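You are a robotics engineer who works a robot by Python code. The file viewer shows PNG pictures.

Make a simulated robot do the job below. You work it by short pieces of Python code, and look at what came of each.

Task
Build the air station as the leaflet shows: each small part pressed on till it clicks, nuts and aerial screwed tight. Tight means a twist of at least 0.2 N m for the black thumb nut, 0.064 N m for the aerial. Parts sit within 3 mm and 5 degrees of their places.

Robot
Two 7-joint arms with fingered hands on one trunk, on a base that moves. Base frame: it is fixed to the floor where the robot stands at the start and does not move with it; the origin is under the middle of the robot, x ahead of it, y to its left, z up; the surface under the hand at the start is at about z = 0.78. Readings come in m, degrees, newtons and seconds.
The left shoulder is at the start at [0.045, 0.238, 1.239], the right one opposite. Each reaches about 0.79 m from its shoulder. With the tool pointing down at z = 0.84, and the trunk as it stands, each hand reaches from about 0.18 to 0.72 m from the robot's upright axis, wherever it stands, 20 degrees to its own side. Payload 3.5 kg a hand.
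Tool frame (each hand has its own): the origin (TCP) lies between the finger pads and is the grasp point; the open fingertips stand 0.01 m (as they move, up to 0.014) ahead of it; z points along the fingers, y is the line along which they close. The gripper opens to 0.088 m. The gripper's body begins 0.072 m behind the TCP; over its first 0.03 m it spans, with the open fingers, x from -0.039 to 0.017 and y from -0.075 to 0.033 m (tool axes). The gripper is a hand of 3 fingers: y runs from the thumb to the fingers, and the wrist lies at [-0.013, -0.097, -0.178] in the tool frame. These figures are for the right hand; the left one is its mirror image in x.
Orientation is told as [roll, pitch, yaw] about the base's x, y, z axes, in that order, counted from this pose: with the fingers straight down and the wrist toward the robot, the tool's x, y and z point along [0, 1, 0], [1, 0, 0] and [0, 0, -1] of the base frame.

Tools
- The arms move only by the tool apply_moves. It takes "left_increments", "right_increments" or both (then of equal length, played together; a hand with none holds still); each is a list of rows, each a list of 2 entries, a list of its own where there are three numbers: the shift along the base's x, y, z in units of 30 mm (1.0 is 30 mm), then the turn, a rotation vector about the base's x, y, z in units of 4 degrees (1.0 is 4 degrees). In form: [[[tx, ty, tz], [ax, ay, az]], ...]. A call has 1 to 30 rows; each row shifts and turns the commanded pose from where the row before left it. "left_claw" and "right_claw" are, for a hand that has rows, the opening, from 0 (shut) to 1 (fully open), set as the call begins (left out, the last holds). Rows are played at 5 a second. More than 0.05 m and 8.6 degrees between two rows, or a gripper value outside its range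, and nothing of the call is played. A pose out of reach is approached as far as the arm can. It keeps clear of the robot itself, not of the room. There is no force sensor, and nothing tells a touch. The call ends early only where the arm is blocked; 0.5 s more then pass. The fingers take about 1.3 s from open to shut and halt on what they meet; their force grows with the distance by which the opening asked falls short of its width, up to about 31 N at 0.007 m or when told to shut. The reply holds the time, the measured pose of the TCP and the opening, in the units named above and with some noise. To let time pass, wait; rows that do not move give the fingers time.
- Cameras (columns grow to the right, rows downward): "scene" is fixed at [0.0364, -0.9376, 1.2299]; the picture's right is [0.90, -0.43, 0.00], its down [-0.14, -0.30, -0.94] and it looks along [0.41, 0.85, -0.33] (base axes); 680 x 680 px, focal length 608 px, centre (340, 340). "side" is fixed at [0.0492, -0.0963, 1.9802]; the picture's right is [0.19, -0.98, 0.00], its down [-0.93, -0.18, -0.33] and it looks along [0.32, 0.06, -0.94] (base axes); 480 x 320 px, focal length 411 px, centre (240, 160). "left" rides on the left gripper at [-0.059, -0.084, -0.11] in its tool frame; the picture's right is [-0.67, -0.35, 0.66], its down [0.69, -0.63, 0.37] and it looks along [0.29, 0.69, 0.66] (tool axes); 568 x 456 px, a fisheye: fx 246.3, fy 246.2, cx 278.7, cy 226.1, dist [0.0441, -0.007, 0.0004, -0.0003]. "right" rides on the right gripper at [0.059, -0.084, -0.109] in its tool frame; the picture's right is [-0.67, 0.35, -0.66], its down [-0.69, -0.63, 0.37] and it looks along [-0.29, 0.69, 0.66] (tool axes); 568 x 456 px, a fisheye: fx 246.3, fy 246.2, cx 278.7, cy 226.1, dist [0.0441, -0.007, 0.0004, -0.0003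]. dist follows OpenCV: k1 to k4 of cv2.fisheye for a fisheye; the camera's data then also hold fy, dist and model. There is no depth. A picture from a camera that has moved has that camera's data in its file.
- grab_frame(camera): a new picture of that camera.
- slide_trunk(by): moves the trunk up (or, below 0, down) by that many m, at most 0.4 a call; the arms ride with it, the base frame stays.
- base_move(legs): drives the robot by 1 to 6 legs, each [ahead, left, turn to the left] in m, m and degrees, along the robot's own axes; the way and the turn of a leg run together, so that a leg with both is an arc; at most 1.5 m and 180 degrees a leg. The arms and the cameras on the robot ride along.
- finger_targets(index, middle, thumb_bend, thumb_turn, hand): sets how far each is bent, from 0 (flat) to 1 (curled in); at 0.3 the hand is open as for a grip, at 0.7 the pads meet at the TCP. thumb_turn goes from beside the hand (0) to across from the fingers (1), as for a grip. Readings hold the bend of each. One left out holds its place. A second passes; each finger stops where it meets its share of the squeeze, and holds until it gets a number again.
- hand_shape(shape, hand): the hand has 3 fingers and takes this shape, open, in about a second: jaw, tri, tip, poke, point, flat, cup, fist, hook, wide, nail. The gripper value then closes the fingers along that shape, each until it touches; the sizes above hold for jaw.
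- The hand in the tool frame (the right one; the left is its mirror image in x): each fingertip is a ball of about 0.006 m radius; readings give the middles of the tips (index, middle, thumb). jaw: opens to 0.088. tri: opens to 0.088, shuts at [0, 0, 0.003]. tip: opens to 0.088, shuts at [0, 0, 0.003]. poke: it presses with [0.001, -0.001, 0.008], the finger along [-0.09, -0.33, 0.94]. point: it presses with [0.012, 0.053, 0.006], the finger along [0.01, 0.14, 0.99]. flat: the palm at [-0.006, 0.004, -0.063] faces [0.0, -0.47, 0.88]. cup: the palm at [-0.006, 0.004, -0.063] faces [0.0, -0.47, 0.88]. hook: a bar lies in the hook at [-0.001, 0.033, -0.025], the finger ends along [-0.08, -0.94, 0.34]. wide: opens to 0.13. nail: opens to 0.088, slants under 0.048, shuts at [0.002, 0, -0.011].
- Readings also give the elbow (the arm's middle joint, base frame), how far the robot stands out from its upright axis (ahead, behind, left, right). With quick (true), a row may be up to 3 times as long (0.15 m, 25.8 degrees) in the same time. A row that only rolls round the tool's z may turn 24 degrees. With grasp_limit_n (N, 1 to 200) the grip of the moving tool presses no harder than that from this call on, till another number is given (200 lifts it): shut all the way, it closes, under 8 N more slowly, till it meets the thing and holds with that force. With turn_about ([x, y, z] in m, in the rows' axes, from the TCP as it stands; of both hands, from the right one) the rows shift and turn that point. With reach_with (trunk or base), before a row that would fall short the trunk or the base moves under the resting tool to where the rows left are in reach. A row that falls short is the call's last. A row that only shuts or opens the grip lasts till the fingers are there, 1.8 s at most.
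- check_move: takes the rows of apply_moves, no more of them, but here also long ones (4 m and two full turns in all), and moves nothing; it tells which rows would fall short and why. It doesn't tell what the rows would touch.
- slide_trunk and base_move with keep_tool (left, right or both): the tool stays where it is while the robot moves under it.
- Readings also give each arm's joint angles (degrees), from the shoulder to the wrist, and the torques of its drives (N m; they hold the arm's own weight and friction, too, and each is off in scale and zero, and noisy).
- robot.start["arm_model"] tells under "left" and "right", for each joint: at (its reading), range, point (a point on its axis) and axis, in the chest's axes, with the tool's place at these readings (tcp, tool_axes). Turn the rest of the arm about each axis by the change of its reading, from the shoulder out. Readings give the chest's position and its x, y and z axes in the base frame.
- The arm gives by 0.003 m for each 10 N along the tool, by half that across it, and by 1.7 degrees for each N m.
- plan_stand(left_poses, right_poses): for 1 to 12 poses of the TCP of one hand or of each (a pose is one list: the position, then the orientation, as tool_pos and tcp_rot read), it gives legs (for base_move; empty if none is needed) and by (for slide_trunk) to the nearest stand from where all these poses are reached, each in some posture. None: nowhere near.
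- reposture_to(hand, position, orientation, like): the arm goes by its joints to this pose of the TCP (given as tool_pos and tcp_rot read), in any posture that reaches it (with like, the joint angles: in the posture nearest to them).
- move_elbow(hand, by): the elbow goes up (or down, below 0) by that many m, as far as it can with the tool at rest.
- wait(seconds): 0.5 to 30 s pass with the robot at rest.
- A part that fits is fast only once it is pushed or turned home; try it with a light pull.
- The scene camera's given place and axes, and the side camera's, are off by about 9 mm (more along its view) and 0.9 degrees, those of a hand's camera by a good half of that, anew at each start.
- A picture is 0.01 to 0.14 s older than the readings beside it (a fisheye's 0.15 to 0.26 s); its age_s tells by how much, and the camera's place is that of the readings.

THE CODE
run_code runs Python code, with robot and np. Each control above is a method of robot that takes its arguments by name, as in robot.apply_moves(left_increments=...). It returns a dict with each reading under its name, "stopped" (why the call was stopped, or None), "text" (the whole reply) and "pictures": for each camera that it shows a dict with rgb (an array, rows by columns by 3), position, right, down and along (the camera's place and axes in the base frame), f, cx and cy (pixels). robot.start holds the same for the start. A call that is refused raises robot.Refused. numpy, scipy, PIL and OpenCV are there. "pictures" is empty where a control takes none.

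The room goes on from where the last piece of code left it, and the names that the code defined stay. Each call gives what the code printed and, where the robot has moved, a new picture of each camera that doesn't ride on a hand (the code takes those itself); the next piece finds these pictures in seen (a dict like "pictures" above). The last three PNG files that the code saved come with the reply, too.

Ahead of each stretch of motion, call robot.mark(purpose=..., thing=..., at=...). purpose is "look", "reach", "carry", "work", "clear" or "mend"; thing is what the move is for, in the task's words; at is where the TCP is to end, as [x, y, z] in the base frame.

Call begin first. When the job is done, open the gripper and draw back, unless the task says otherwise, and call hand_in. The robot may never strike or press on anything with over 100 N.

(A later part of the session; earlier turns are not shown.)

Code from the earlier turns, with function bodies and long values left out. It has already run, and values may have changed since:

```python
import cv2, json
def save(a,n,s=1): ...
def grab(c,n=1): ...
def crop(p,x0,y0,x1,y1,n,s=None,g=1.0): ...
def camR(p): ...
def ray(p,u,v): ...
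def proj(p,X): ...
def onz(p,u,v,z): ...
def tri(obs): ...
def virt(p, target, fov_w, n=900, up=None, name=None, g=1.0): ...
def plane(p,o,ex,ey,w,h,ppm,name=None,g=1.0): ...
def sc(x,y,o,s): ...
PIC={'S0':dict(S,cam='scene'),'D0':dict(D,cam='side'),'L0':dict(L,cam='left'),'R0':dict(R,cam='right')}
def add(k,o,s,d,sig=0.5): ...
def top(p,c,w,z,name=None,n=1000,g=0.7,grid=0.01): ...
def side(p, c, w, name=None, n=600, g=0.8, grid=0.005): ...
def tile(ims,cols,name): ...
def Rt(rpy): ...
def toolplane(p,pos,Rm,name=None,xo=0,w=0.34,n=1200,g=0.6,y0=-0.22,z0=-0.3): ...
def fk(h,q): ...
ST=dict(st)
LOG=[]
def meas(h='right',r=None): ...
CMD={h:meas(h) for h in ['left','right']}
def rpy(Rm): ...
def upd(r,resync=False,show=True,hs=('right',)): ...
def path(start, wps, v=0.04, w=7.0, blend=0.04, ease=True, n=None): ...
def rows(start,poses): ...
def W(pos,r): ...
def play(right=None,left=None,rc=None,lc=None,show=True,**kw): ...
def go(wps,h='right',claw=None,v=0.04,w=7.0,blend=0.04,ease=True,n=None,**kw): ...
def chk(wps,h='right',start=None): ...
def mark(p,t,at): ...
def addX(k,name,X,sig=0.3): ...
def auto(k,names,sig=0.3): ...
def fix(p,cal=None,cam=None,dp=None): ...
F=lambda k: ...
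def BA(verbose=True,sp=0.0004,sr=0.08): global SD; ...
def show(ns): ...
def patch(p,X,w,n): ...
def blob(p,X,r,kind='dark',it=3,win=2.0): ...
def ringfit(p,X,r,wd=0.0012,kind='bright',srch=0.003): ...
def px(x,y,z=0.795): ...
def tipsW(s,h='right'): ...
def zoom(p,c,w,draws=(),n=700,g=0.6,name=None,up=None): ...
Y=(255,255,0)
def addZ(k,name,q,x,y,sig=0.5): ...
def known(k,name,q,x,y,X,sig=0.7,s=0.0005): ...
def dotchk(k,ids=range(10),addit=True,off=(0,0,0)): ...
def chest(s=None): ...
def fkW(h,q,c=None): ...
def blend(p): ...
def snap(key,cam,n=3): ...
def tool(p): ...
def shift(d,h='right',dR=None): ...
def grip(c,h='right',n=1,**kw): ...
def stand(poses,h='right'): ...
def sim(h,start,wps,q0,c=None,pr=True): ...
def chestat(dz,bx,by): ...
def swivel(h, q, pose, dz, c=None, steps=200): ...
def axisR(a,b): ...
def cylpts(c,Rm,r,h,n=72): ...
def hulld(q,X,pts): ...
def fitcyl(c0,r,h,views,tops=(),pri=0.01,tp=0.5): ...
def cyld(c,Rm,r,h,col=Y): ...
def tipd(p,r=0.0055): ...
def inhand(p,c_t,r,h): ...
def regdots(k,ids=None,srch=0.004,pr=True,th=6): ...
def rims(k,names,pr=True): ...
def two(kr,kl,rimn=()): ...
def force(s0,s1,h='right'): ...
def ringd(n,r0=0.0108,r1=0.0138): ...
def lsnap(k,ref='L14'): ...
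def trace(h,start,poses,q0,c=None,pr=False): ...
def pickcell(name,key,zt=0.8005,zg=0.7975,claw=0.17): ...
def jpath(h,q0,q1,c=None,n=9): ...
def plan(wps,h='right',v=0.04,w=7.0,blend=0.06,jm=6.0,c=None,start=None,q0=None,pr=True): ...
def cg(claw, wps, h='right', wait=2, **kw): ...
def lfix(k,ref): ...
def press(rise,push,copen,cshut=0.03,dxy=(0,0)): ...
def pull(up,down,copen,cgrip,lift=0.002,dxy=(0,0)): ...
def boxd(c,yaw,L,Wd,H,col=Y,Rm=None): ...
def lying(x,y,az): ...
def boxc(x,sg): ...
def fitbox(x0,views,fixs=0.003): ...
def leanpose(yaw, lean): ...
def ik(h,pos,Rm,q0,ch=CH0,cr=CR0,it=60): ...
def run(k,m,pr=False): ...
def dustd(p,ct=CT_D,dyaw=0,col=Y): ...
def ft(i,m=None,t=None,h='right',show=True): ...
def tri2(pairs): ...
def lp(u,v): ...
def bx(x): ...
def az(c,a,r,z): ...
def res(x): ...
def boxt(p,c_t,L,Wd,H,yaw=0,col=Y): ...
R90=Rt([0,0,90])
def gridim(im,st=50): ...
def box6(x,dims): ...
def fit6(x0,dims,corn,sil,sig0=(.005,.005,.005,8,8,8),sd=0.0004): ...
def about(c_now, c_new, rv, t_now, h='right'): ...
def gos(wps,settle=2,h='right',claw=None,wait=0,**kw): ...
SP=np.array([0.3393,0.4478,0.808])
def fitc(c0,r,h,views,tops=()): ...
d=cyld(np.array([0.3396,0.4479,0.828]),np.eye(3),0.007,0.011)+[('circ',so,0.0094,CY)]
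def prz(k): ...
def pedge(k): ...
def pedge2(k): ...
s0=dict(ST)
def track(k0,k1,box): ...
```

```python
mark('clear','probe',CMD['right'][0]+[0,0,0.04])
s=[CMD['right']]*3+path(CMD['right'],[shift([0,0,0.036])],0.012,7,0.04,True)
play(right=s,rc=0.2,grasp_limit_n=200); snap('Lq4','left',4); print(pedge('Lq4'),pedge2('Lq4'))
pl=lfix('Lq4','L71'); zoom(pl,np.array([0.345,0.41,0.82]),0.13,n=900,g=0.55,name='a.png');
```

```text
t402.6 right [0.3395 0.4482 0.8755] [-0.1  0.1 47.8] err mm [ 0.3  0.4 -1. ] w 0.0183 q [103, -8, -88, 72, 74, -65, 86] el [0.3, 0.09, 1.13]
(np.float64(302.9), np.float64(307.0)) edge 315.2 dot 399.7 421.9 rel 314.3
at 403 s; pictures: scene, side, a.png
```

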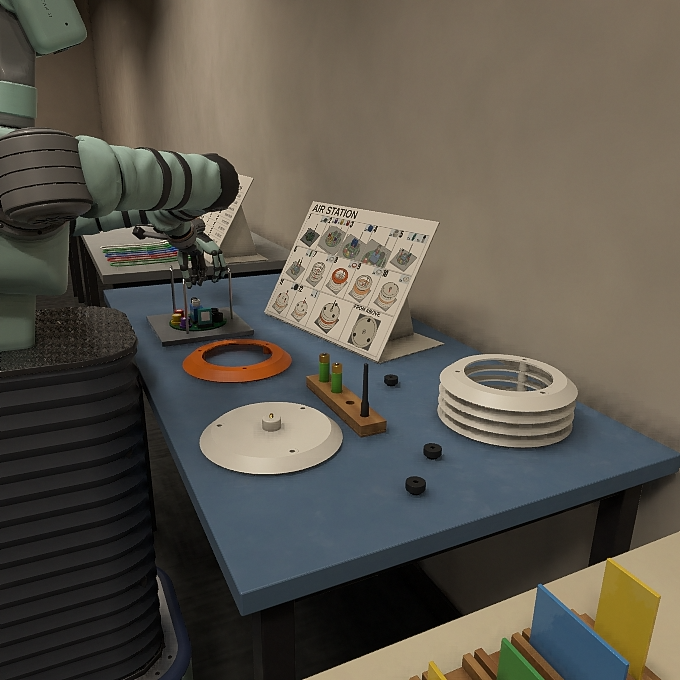

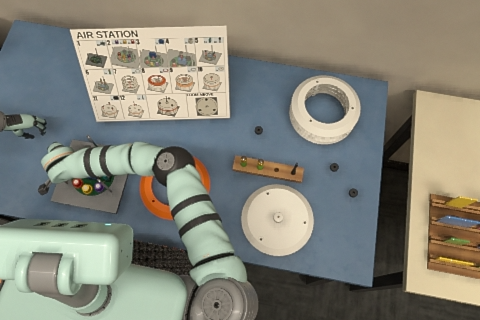

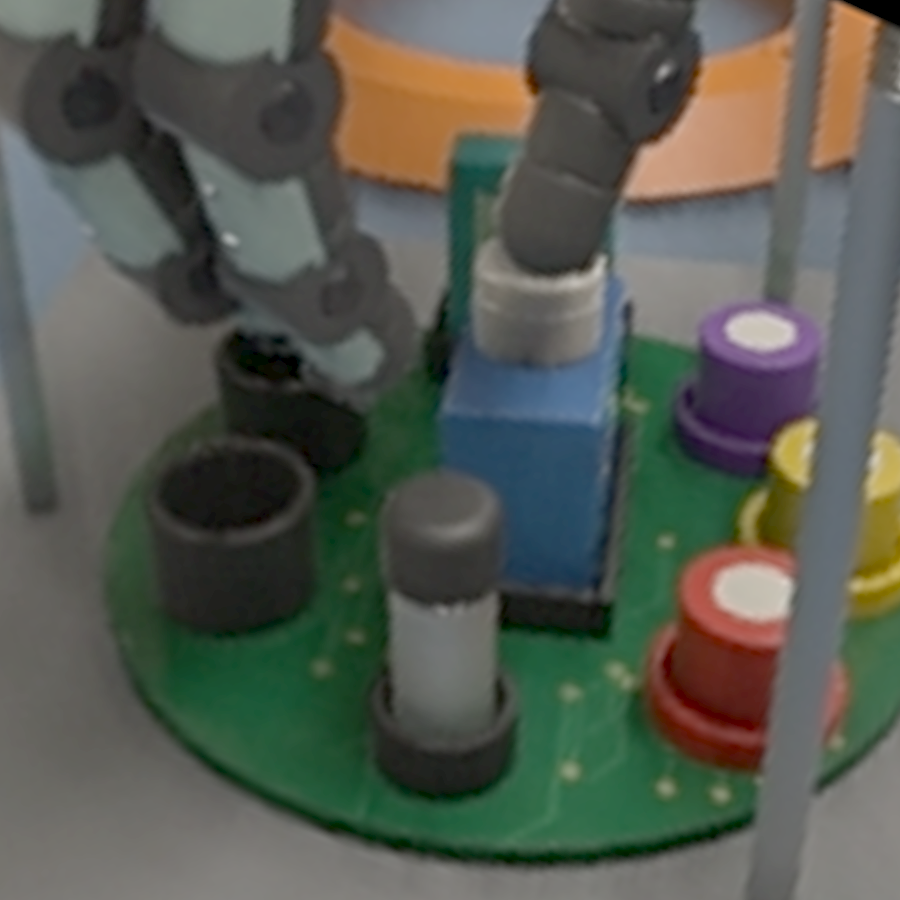

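```python
mark('work','radio module',(0.339,0.3527,0.836))
P=plan([W((0.341,0.435,0.905),[0,0,55]),W((0.341,0.365,0.905),[0,0,88]),W((0.3395,0.3530,0.875),R90),W((0.3395,0.3530,0.837),R90)],v=0.022,blend=0.025)
play(right=P+[P[-1]]*2,rc=0.22); s0=dict(ST)
snap('Lr1','left',4); snap('Rr1','right',4); t,Rm=tool(F('Rr1')); print(t)
dr=boxd((0.3398,0.3515,0.7992),0.7,0.0274,0.012,0.0402,Y)
tile([zoom(F('Rr1'),np.array([0.341,0.351,0.826]),0.06,dr,n=600,g=0.5)['im'],zoom(lfix('Lr1','L71'),np.array([0.341,0.351,0.83]),0.06,dr,n=600,g=0.45)['im']],2,'a.png')
```

```text
rows 17 q2 max 14 q range [89, -8, -88, 72, 74, -65, 18] [104, 14, -83, 90, 93, -46, 86] end [89, 12, -87, 87, 87, -46, 18] ikerr 0.0001 elbow z min 1.09 end el [ 0.34 -0.02  1.09]
t406.7 right [0.3393 0.3533 0.8372] [ 0.1  0.2 89.5] err mm [-0.2  0.3  0.2] w 0.0194 q [89, 11, -86, 87, 87, -47, 20] el [0.34, -0.02, 1.09]
[0.3393 0.354  0.837 ]
at 407 s; pictures: scene, side, a.png
```

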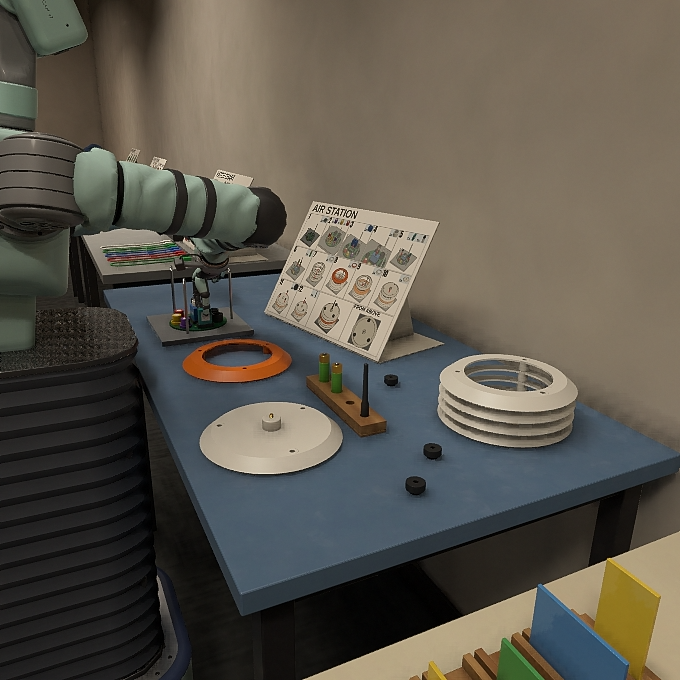

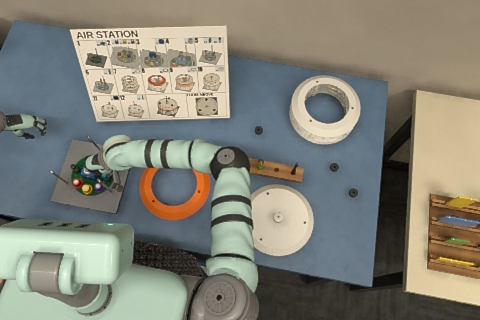

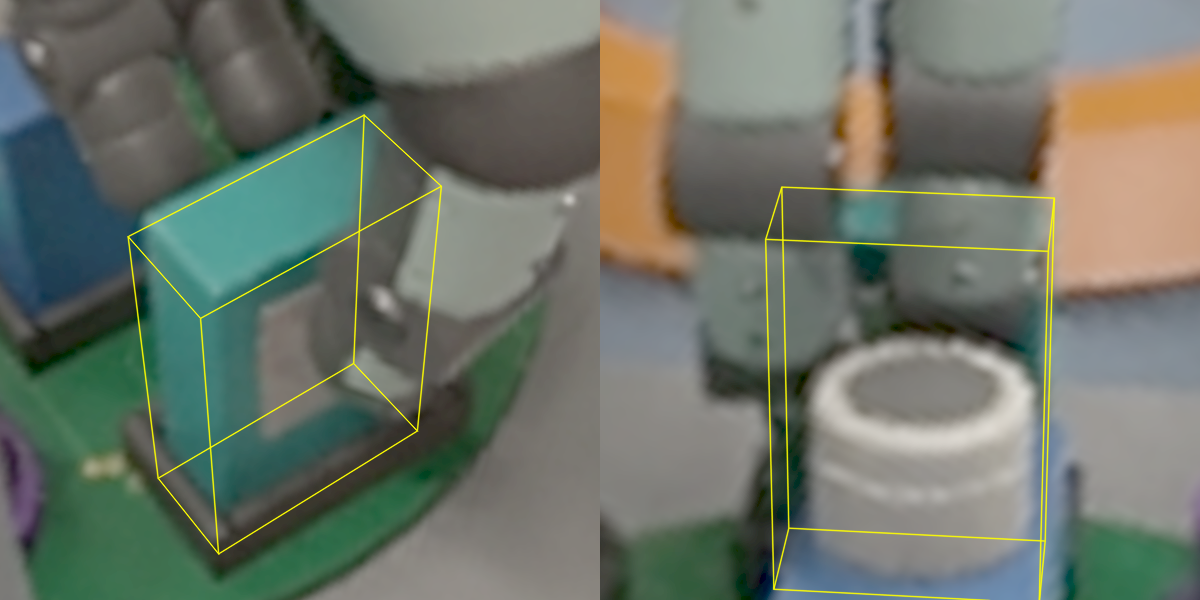

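```python
def sub(k0,k1,X,w=0.012,n=120,cam='right'):
    p0=F(k0) if cam=='right' else lfix(k0,'L71'); p1=dict(p0); p1['rgb']=PIC[k1]['rgb']
    a=zoom(p0,np.array(X),w,n=n)['im'].astype(np.float32); b=zoom(p1,np.array(X),w,n=n)['im'].astype(np.float32)
    f=lambda im: cv2.GaussianBlur(im[...,1]-im[...,0]+0.5*im.mean(2),(0,0),3)
    M=np.eye(2,3,dtype=np.float32)
    try: cc,M=cv2.findTransformECC(f(a),f(b),M,cv2.MOTION_TRANSLATION,(3,100,1e-5))
    except Exception as e: return 'fail'
    return (M[:,2]*w/n*1000).round(2),round(cc,3)
grip(0.0,n=4,grasp_limit_n=1.0,show=False); snap('Lr2','left',4); snap('Rr2','right',4); print(force(s0,ST).round(1),ST['right_bend'],ST['right_fingertips'])
for nm,X in (('top corner',(0.3275,0.3455,0.839)),('socket',(0.325,0.3425,0.804))): print(nm,sub('Rr1','Rr2',X))
tile([zoom(F(k),np.array([0.341,0.351,0.826]),0.06,dr,n=600,g=0.5)['im'] for k in ['Rr1','Rr2']],2,'a.png')
```

```text
[ 0.1  0.8 -0.2] [0.67, 0.68, 0.63, 1.0] [[0.0048, 0.0089, 0.0039], [-0.0097, 0.0082, 0.0028], [-0.0002, -0.0136, 0.0015]]
top corner (array([-0.63,  1.04], dtype=float32), 0.983)
socket (array([-0.58,  0.5 ], dtype=float32), 0.997)
at 408 s; pictures: scene, side, a.png
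```

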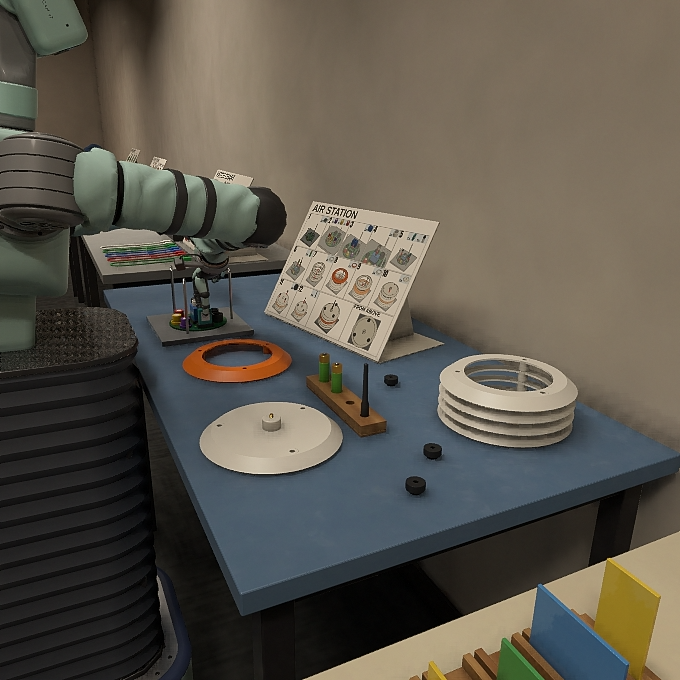

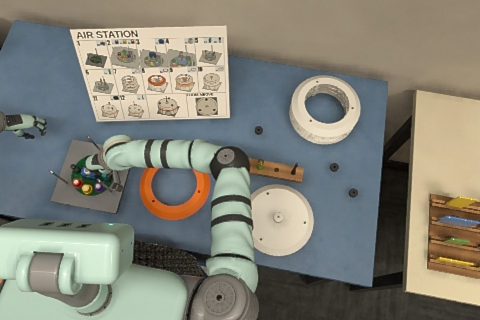

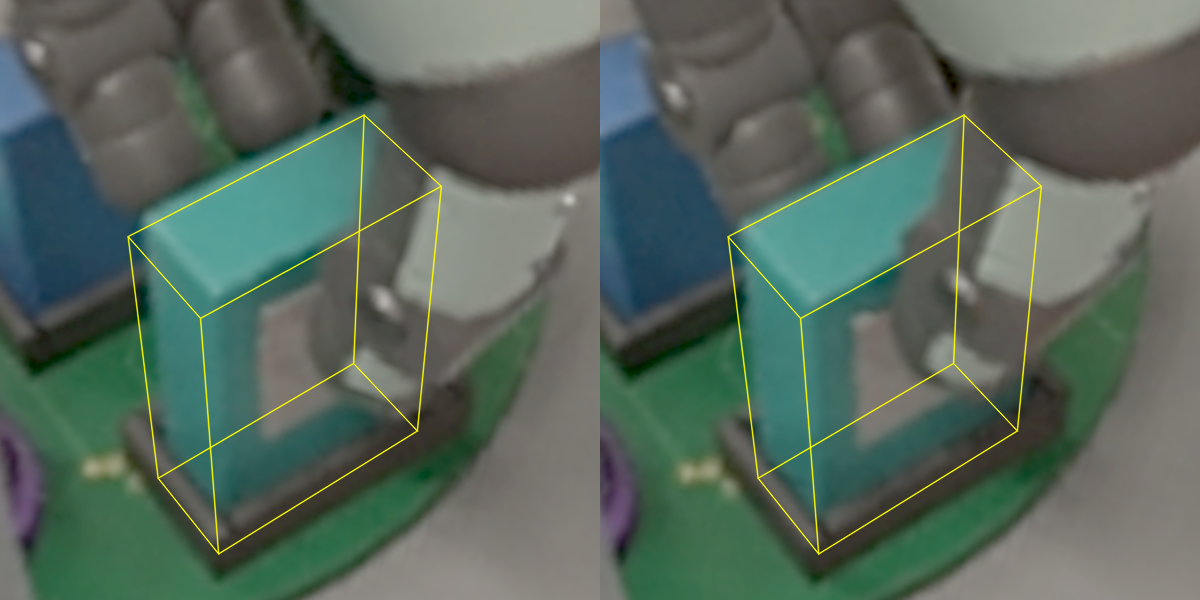

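```python
def redge(k):
    im=zoom(lfix(k,'L71'),np.array([0.335,0.351,0.835]),0.03,n=300,g=0.45)['im']; return im
gos([shift([0,-0.002,0])],v=0.0007,ease=False,settle=3); snap('Lr3','left',4); snap('Rr3','right',4); print(force(s0,ST).round(1),ST['right_bend'],ST['right_fingertips'])
for nm,X in (('top corner',(0.3275,0.3455,0.839)),('socket',(0.325,0.3425,0.804))): print(nm,sub('Rr2','Rr3',X,w=0.016))
tile([zoom(F(k),np.array([0.341,0.351,0.826]),0.06,dr,n=600,g=0.5)['im'] for k in ['Rr2','Rr3']],2,'a.png'); tile([redge(k) for k in ['Lr1','Lr2','Lr3']],3,'b.png')
```

```text
t409.5 right [0.3382 0.3519 0.8355] [ 0.   0.2 89.6] err mm [-1.3  0.9 -1.5] w 0.0106 q [89, 12, -87, 87, 87, -47, 20] el [0.34, -0.03, 1.09]
[-0.1  2.3  0.9] [0.67, 0.67, 0.63, 1.0] [[0.0047, 0.0094, 0.0033], [-0.0091, 0.0088, 0.0038], [-0.0002, -0.0136, 0.0015]]
top corner (array([-0.21, -1.21], dtype=float32), 0.993)
socket (array([-0.35, -1.81], dtype=float32), 0.996)
at 410 s; pictures: scene, side, a.png, b.png
```

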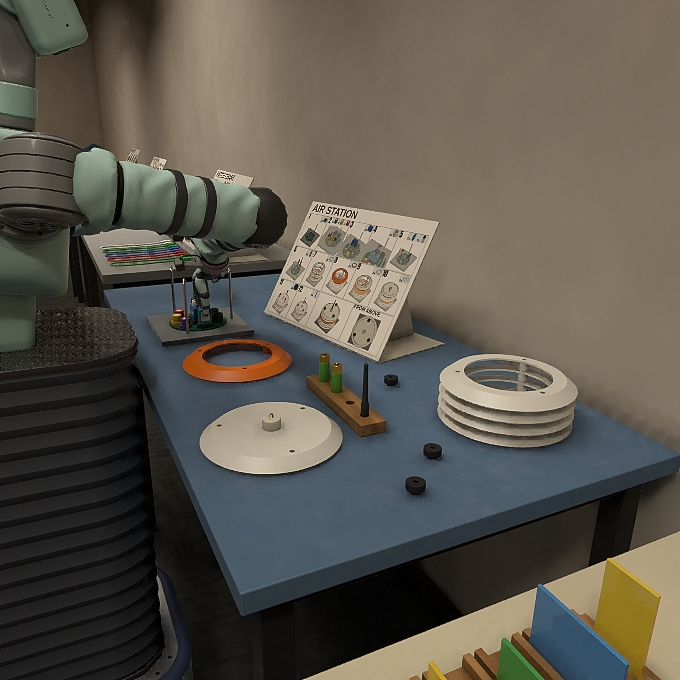

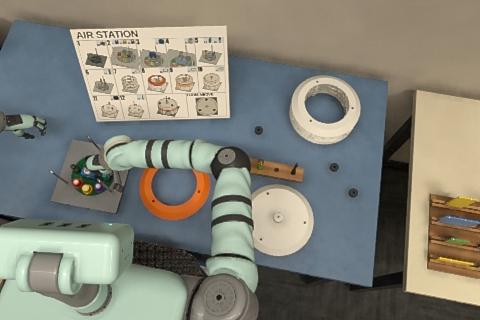

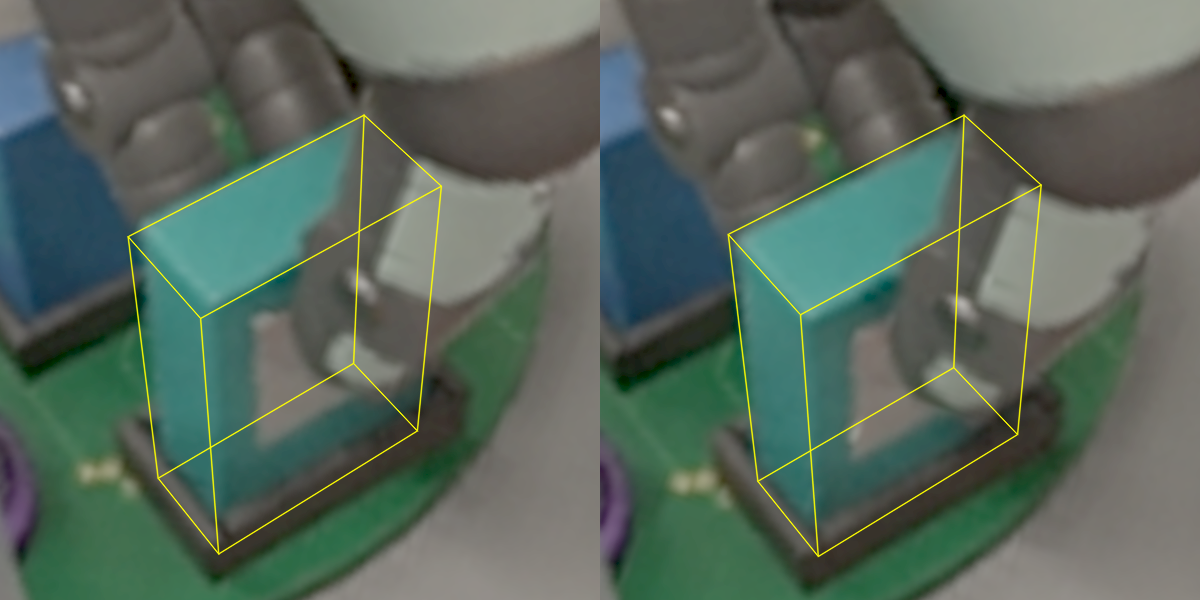

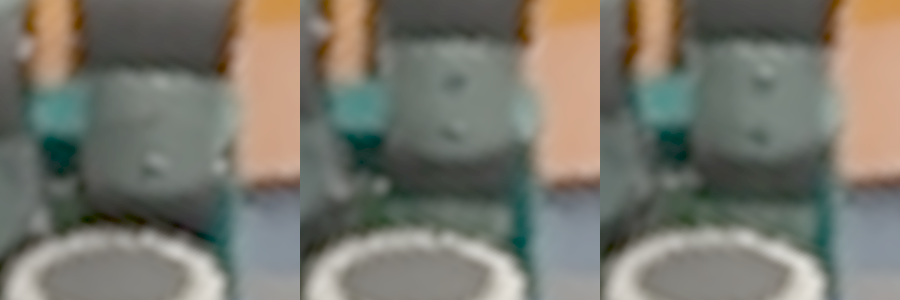

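```python
snap('R105','right'); lsnap('L87','L71')
save(PIC['R105']['rgb'],'a.png',2); save(PIC['L87']['rgb'],'b.png',2)
p=snap('Sc1','scene'); save(p['rgb'],'c.png',1.5)
```

```text
at 410 s; pictures: a.png, b.png, c.png
```

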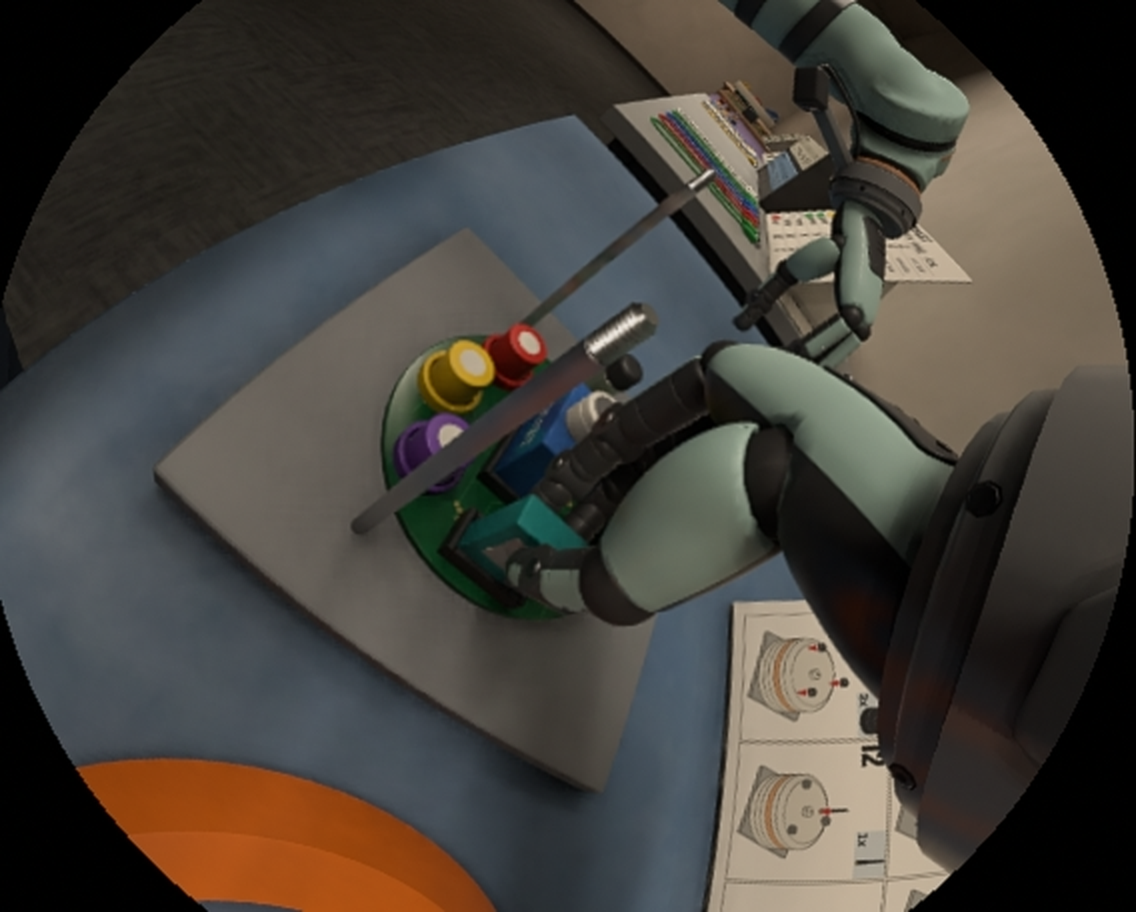

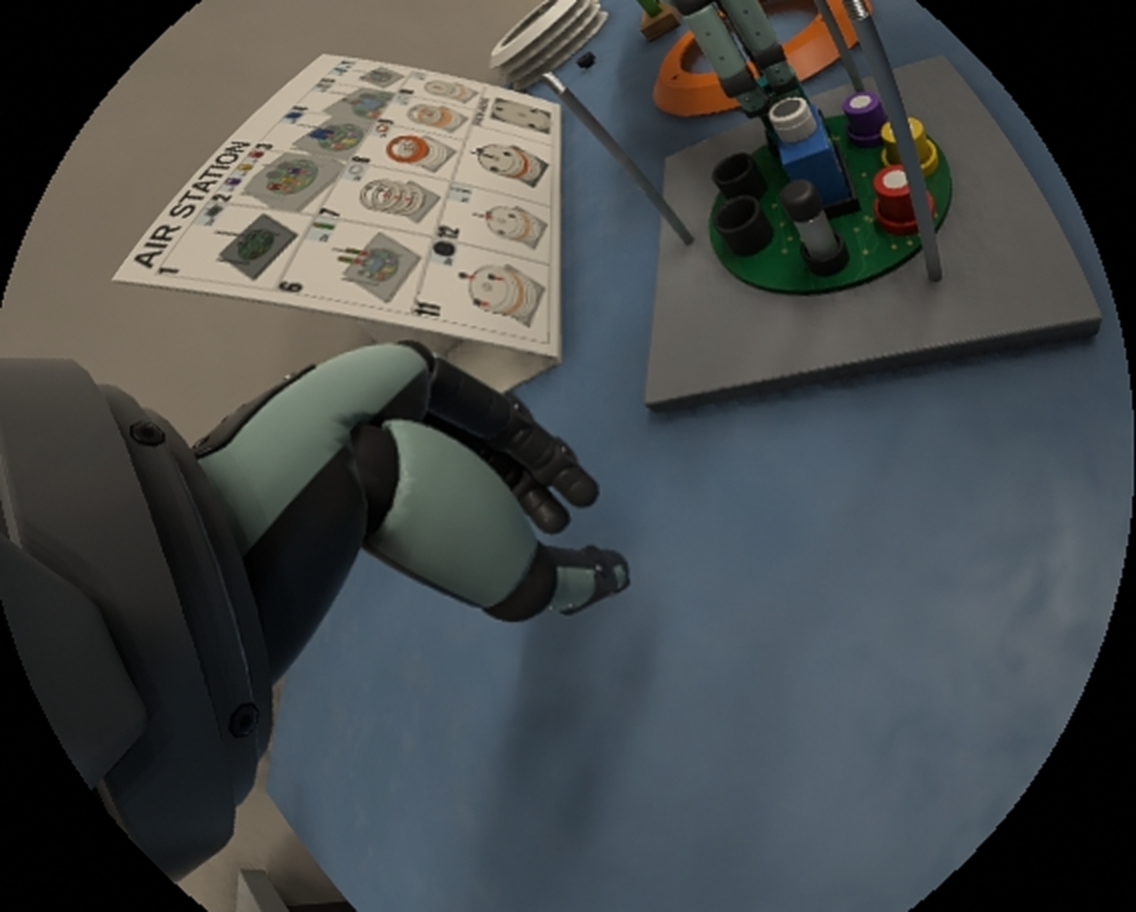

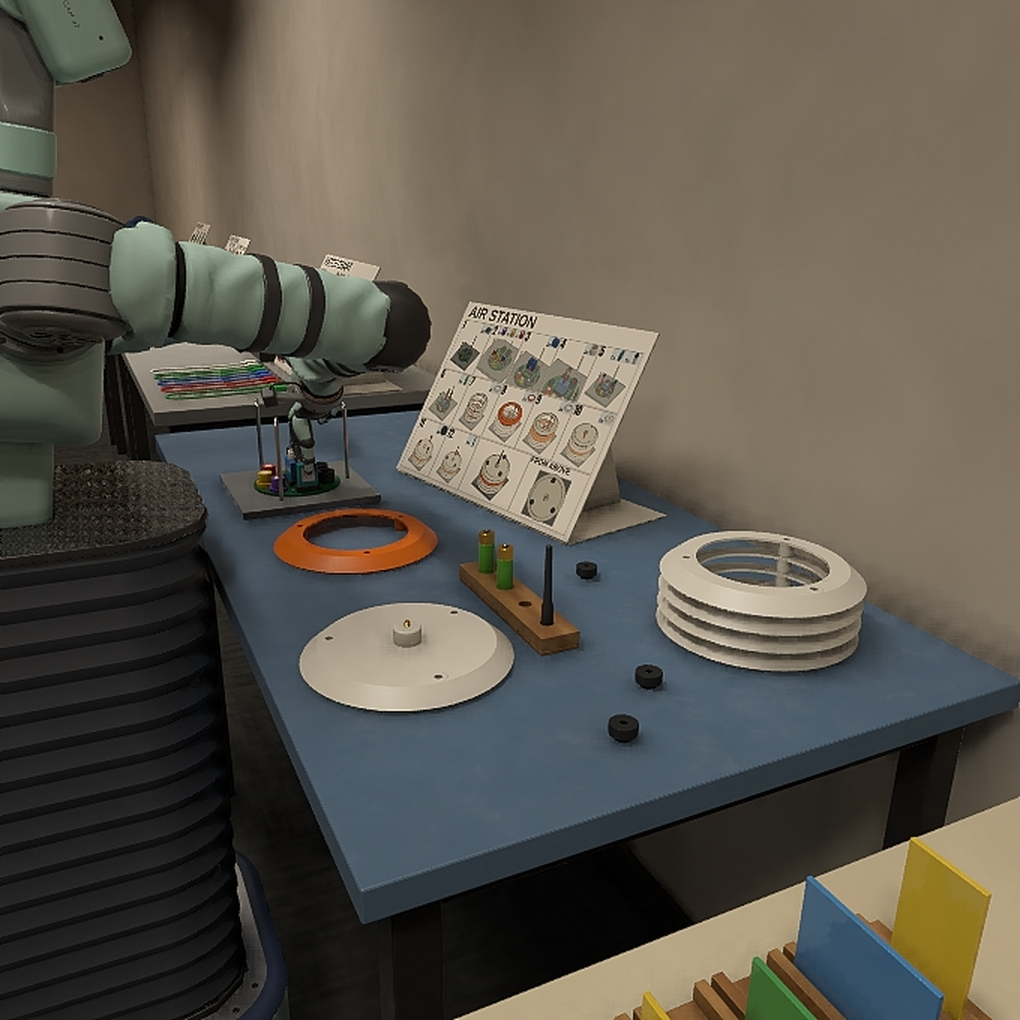

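```python
for s in LOG[-30:]:
    print('%.1f'%s['time'],np.round(s['right_tool_pos'],4),np.round(s['right_tcp_rot'],1),s['right_gripper_width'],np.round(s['right_joint angles']).astype(int).tolist())
print(pedge('L87'),pedge2('L87'))
print([k for k in PIC][-30:])
```

```text
366.2 [0.3389 0.4492 0.8474] [ 0.2  0.1 47.8] 0.0065 [97, -10, -87, 70, 68, -66, 84]
367.5 [0.3388 0.448  0.8478] [ 2.2  1.9 47.7] 0.008 [96, -10, -86, 69, 71, -65, 82]
368.2 [0.3388 0.4494 0.8477] [ 1.4  0.3 47.8] 0.008 [96, -10, -86, 70, 68, -66, 84]
369.2 [0.3392 0.4477 0.8432] [ 1.4  0.3 47.8] 0.008 [96, -10, -87, 70, 68, -65, 84]
369.8 [0.3392 0.448  0.8387] [ 1.3  0.4 47.8] 0.0081 [95, -10, -87, 69, 67, -64, 84]
371.6 [0.3373 0.4478 0.8523] [ 0.   0.1 47.9] 0.0175 [97, -10, -86, 70, 68, -67, 84]
374.7 [0.3365 0.4483 0.8453] [ 0.2 -0.2 47.8] 0.0006 [97, -10, -88, 70, 68, -65, 85]
376.1 [0.338  0.4494 0.851 ] [ 0.   0.1 47.8] 0.0016 [98, -10, -87, 70, 69, -66, 85]
377.8 [0.3399 0.449  0.8362] [ 0.   0.1 47.8] 0.016 [96, -11, -88, 68, 67, -65, 84]
378.9 [0.3396 0.4492 0.8363] [ 0.   0.1 47.8] 0.0059 [96, -11, -88, 68, 67, -65, 84]
379.9 [0.3389 0.4493 0.8387] [ 0.   0.1 47.8] 0.0063 [96, -11, -88, 68, 68, -65, 84]
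380.7 [0.339  0.4511 0.8363] [ 0.   0.1 47.8] 0.0063 [96, -11, -88, 68, 67, -65, 84]
382.4 [0.3394 0.449  0.8649] [ 0.   0.1 47.8] 0.0078 [99, -9, -85, 71, 70, -68, 84]
383.9 [0.3383 0.4481 0.8484] [ 0.   0.1 47.8] 0.0078 [97, -10, -87, 70, 68, -67, 84]
385.4 [0.3402 0.4504 0.8477] [ 0.   0.1 47.8] 0.0058 [97, -11, -87, 69, 68, -66, 84]
386.2 [0.3388 0.4516 0.8451] [ 0.   0.1 47.8] 0.0058 [97, -11, -87, 69, 68, -66, 84]
387.7 [0.338  0.4515 0.8412] [ 0.   0.1 47.8] 0.0058 [97, -11, -88, 69, 68, -65, 85]
388.3 [0.3357 0.4507 0.8364] [ 0.1  0.1 47.8] 0.0058 [97, -11, -88, 68, 68, -65, 85]
390.1 [0.3389 0.4494 0.8524] [ 0.1  0.1 47.8] 0.0189 [98, -10, -87, 70, 69, -66, 85]
392.6 [0.3385 0.4498 0.8475] [ 0.  -0.1 47.9] 0.0007 [98, -10, -87, 70, 68, -66, 84]
393.9 [0.3374 0.4483 0.8476] [-0.1 -0.2 47.8] 0.0039 [98, -10, -87, 70, 68, -66, 84]
395.2 [0.3372 0.448  0.8476] [-0.2 -0.3 47.8] 0.0028 [98, -10, -87, 69, 68, -66, 84]
396.1 [0.3359 0.4492 0.8503] [-0.1  0.1 47.8] 0.0032 [98, -10, -87, 70, 69, -67, 85]
397.9 [0.3385 0.4489 0.8378] [-0.1  0.1 47.8] 0.0173 [96, -11, -88, 69, 67, -65, 84]
399.0 [0.3385 0.4489 0.8379] [-0.1  0.1 47.8] 0.0057 [96, -11, -88, 69, 67, -65, 84]
399.7 [0.3385 0.4489 0.8378] [-0.1  0.1 47.8] 0.0058 [96, -11, -88, 69, 67, -65, 84]
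402.6 [0.3395 0.4482 0.8755] [-0.1  0.1 47.8] 0.0183 [103, -8, -88, 72, 74, -65, 86]
406.7 [0.3393 0.3533 0.8372] [ 0.1  0.2 89.5] 0.0194 [89, 11, -86, 87, 87, -47, 20]
408.2 [0.3394 0.3533 0.8373] [ 0.   0.2 89.5] 0.0095 [90, 11, -86, 87, 87, -47, 20]
409.5 [0.3382 0.3519 0.8355] [ 0.   0.2 89.6] 0.0106 [89, 12, -87, 87, 87, -47, 20]
(np.float64(302.3), np.float64(307.0)) edge 315.3 dot 399.7 421.5 rel 314.8
['Lq2', 'Rq2', 'Lq3', 'Rq3', 'R96', 'L80', 'R97', 'L81', 'R98', 'L82', 'R99', 'Lq4', 'R100', 'L83', 'R101', 'L84', 'R102', 'L85', 'R103', 'L86', 'R104', 'Lr1', 'Rr1', 'Lr2', 'Rr2', 'Lr3', 'Rr3', 'R105', 'L87', 'Sc1']
at 410 s; pictures: none, as the robot has not moved
```

```python
mark('reach','probe',(0.3388,0.4487,0.838))
grip(0.2,grasp_limit_n=200)
wps=[W((0.3395,0.352,0.878),(0,0,90)),W((0.3392,0.4487,0.878),(0,0,48)),W((0.3388,0.4487,0.838),(0,0,48))]
s=plan(wps,v=0.025,blend=0.015)
play(right=s+[s[-1]]*2)
snap('R106','right'); lsnap('L88','L71'); print(pedge('L88'),pedge2('L88'))
tile([prz('L88'),zoom(F('R106'),SP+[0,0,0.024],0.06,n=500)['im']],2,'a.png')
```

```text
t410.6 right [0.3382 0.3515 0.8352] [ 0.   0.2 89.5] err mm [-1.3  0.5 -1.8] w 0.0176 q [89, 12, -87, 87, 87, -47, 20] el [0.34, -0.03, 1.09]
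rows 18 q2 max 14 q range [89, -10, -89, 69, 68, -67, 19] [101, 14, -84, 90, 91, -47, 85] end [98, -10, -89, 69, 68, -63, 85] ikerr 0.0001 elbow z min 1.09 end el [0.3  0.09 1.1 ]
t414.7 right [0.3386 0.4505 0.8364] [ 0.3  0.3 48. ] err mm [-0.2  1.8 -1.6] w 0.018 q [97, -11, -89, 68, 68, -64, 84] el [0.29, 0.09, 1.1]
(np.float64(305.1), np.float64(309.4)) edge 315.3 dot 401.1 422.7 rel 313.6
at 415 s; pictures: scene, side, a.png
```

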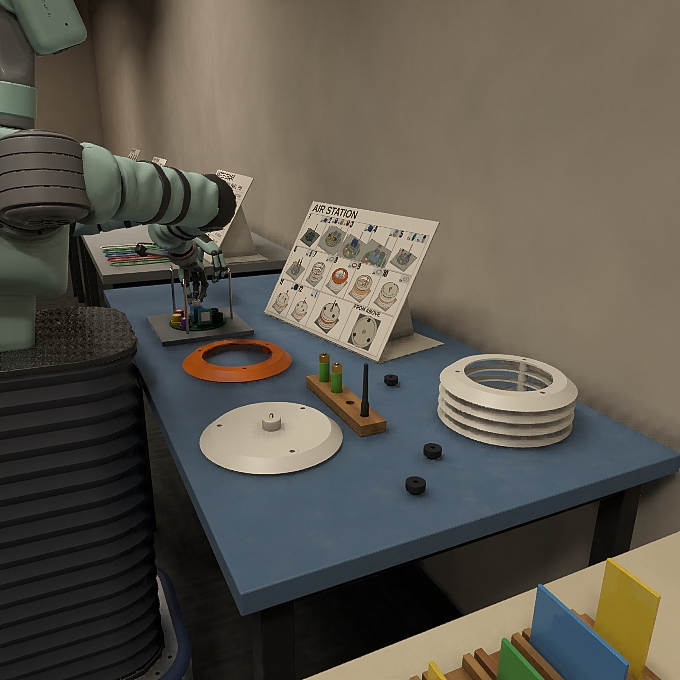

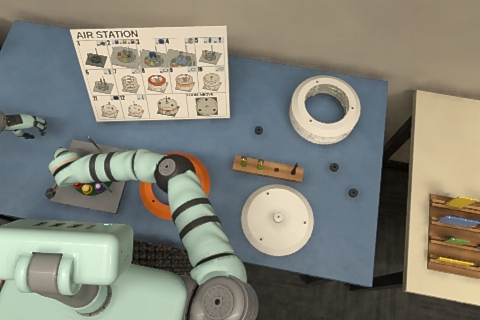

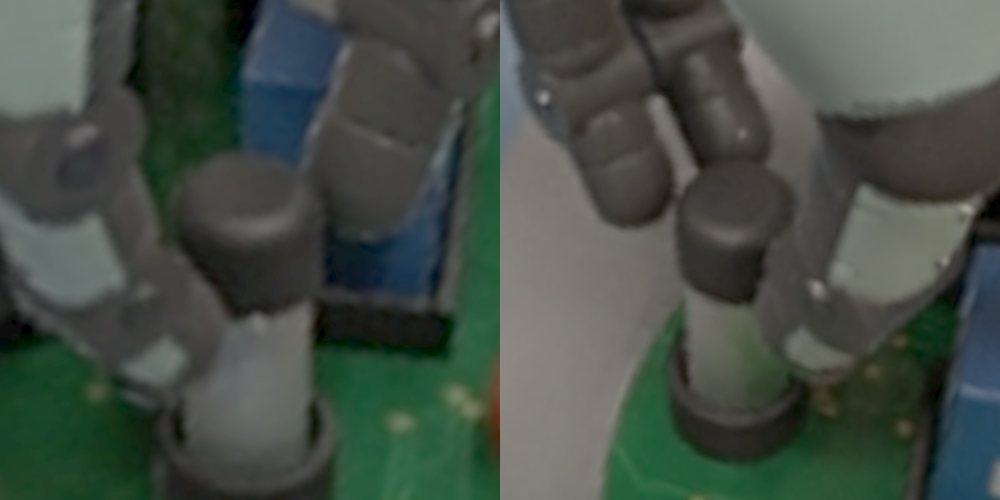

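```python
mark('work','probe',(0.3388,0.4487,0.838))
s0=dict(ST)
grip(0.0,grasp_limit_n=1)
snap('Rs1','right'); lsnap('Ls1','L71'); print(pedge('Ls1'),pedge2('Ls1'),force(s0,ST).round(1))
print(track('L88','Ls1',(185,150,305,240)))
tile([prz('L88'),prz('Ls1'),zoom(F('Rs1'),SP+[0,0,0.024],0.06,n=500)['im']],3,'a.png')
```

```text
t415.6 right [0.3387 0.4506 0.8365] [ 0.3  0.3 48. ] err mm [-0.1  1.9 -1.5] w 0.0105 q [97, -11, -89, 68, 68, -64, 84] el [0.29, 0.09, 1.1]
(np.float64(304.9), np.float64(309.0)) edge 288.6 dot 400.5 421.8 rel 287.8 [-0.9 -2.7  2.7]
(6, -2, 0.62)
at 416 s; pictures: scene, side, a.png
```

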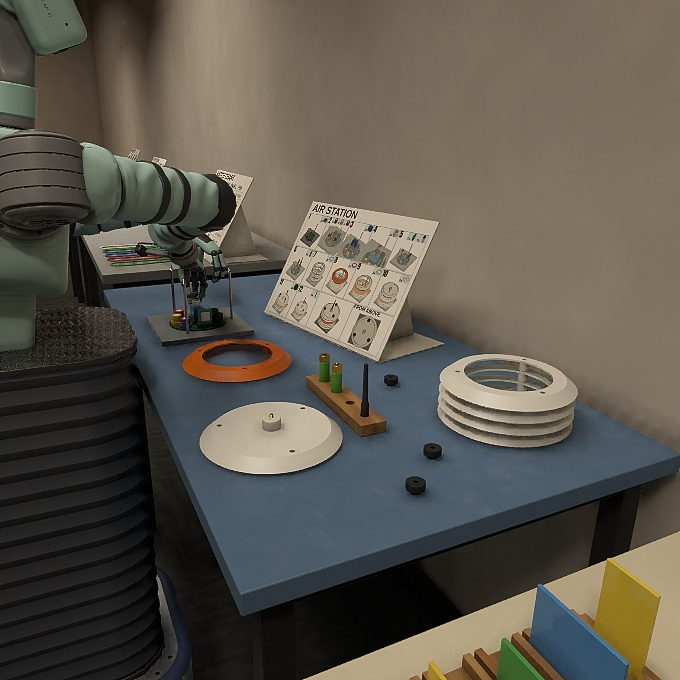

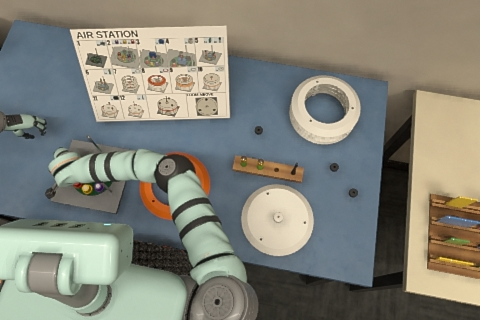

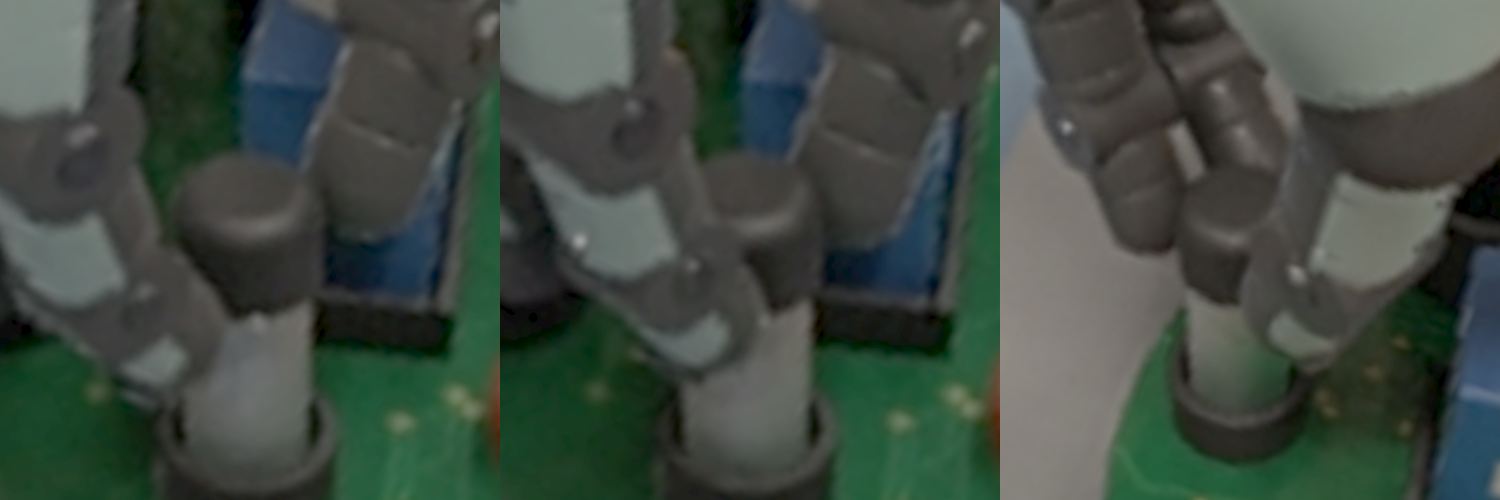

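```python
s0=dict(ST)
gos([shift([-0.0025,-0.0015,0.0005])],settle=2,v=0.0015,ease=False)
snap('Rs2','right'); lsnap('Ls2','L71'); print(pedge('Ls2'),pedge2('Ls2'),force(s0,ST).round(1))
print('head',track('Ls1','Ls2',(225,150,305,230)),'finger',track('Ls1','Ls2',(40,170,150,280)),'socket',track('Ls1','Ls2',(160,420,340,475)),'body',track('Ls1','Ls2',(275,290,330,380)))
tile([prz('Ls1'),prz('Ls2'),zoom(F('Rs2'),SP+[0,0,0.024],0.06,n=500)['im']],3,'a.png')
```

```text
t416.5 right [0.3356 0.4474 0.8366] [ 0.3  0.3 48. ] err mm [-0.7  0.2 -1.9] w 0.0101 q [97, -10, -89, 70, 68, -64, 85] el [0.3, 0.09, 1.1]
(np.float64(276.6), np.float64(319.9)) edge 312.9 dot 399.9 422.8 rel 311.1 [-0.7 -0.9  0. ]
head (25, -18, 0.69) finger (25, 2, 0.92) socket (4, -3, 0.96) body (20, -12, 0.89)
at 417 s; pictures: scene, side, a.png
```

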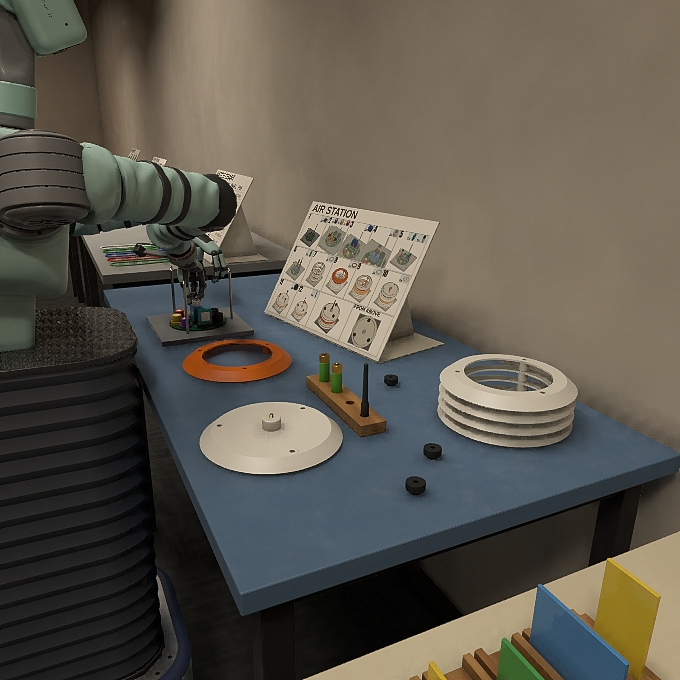

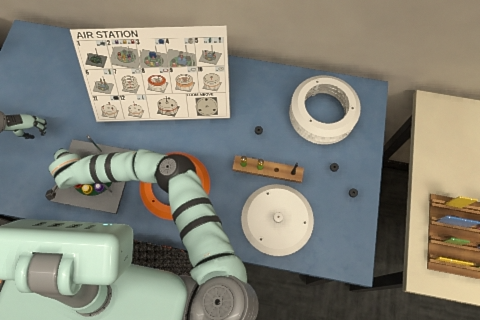

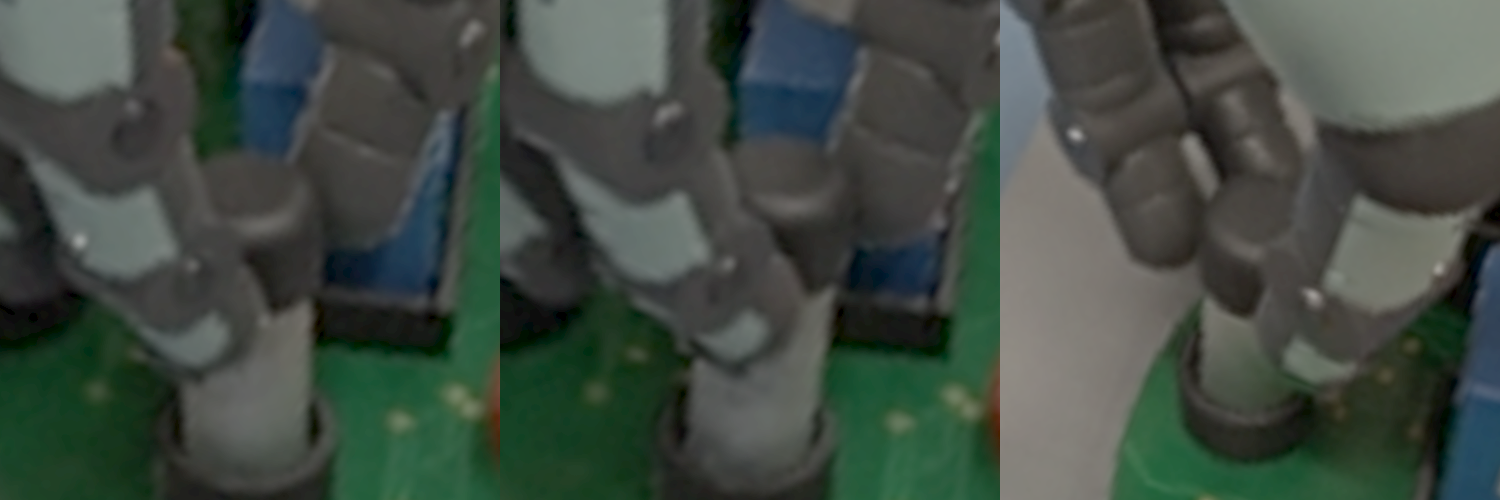

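```python
play(right=[shift([0.0015,0.0012,0])]*3,rc=0.2,grasp_limit_n=200)
snap('Rs3','right'); lsnap('Ls3','L71'); print(pedge('Ls3'),pedge2('Ls3'))
print('head',track('L88','Ls3',(225,150,305,230)),'socket',track('L88','Ls3',(160,420,340,475)),'body',track('L88','Ls3',(275,290,330,380)))
tile([prz('L88'),prz('Ls3'),zoom(F('Rs3'),SP+[0,0,0.024],0.06,n=500)['im']],3,'a.png')
```

```text
t417.6 right [0.3379 0.4485 0.8367] [ 0.3  0.3 48. ] err mm [ 0.1  0.1 -1.8] w 0.017 q [97, -11, -89, 69, 68, -64, 85] el [0.3, 0.09, 1.1]
(np.float64(295.3), np.float64(305.8)) edge 289.9 dot 400.4 422.8 rel 288.1
head (-5, -8, 0.94) socket (-3, 2, 0.97) body (-3, -7, 0.98)
at 418 s; pictures: scene, side, a.png
```

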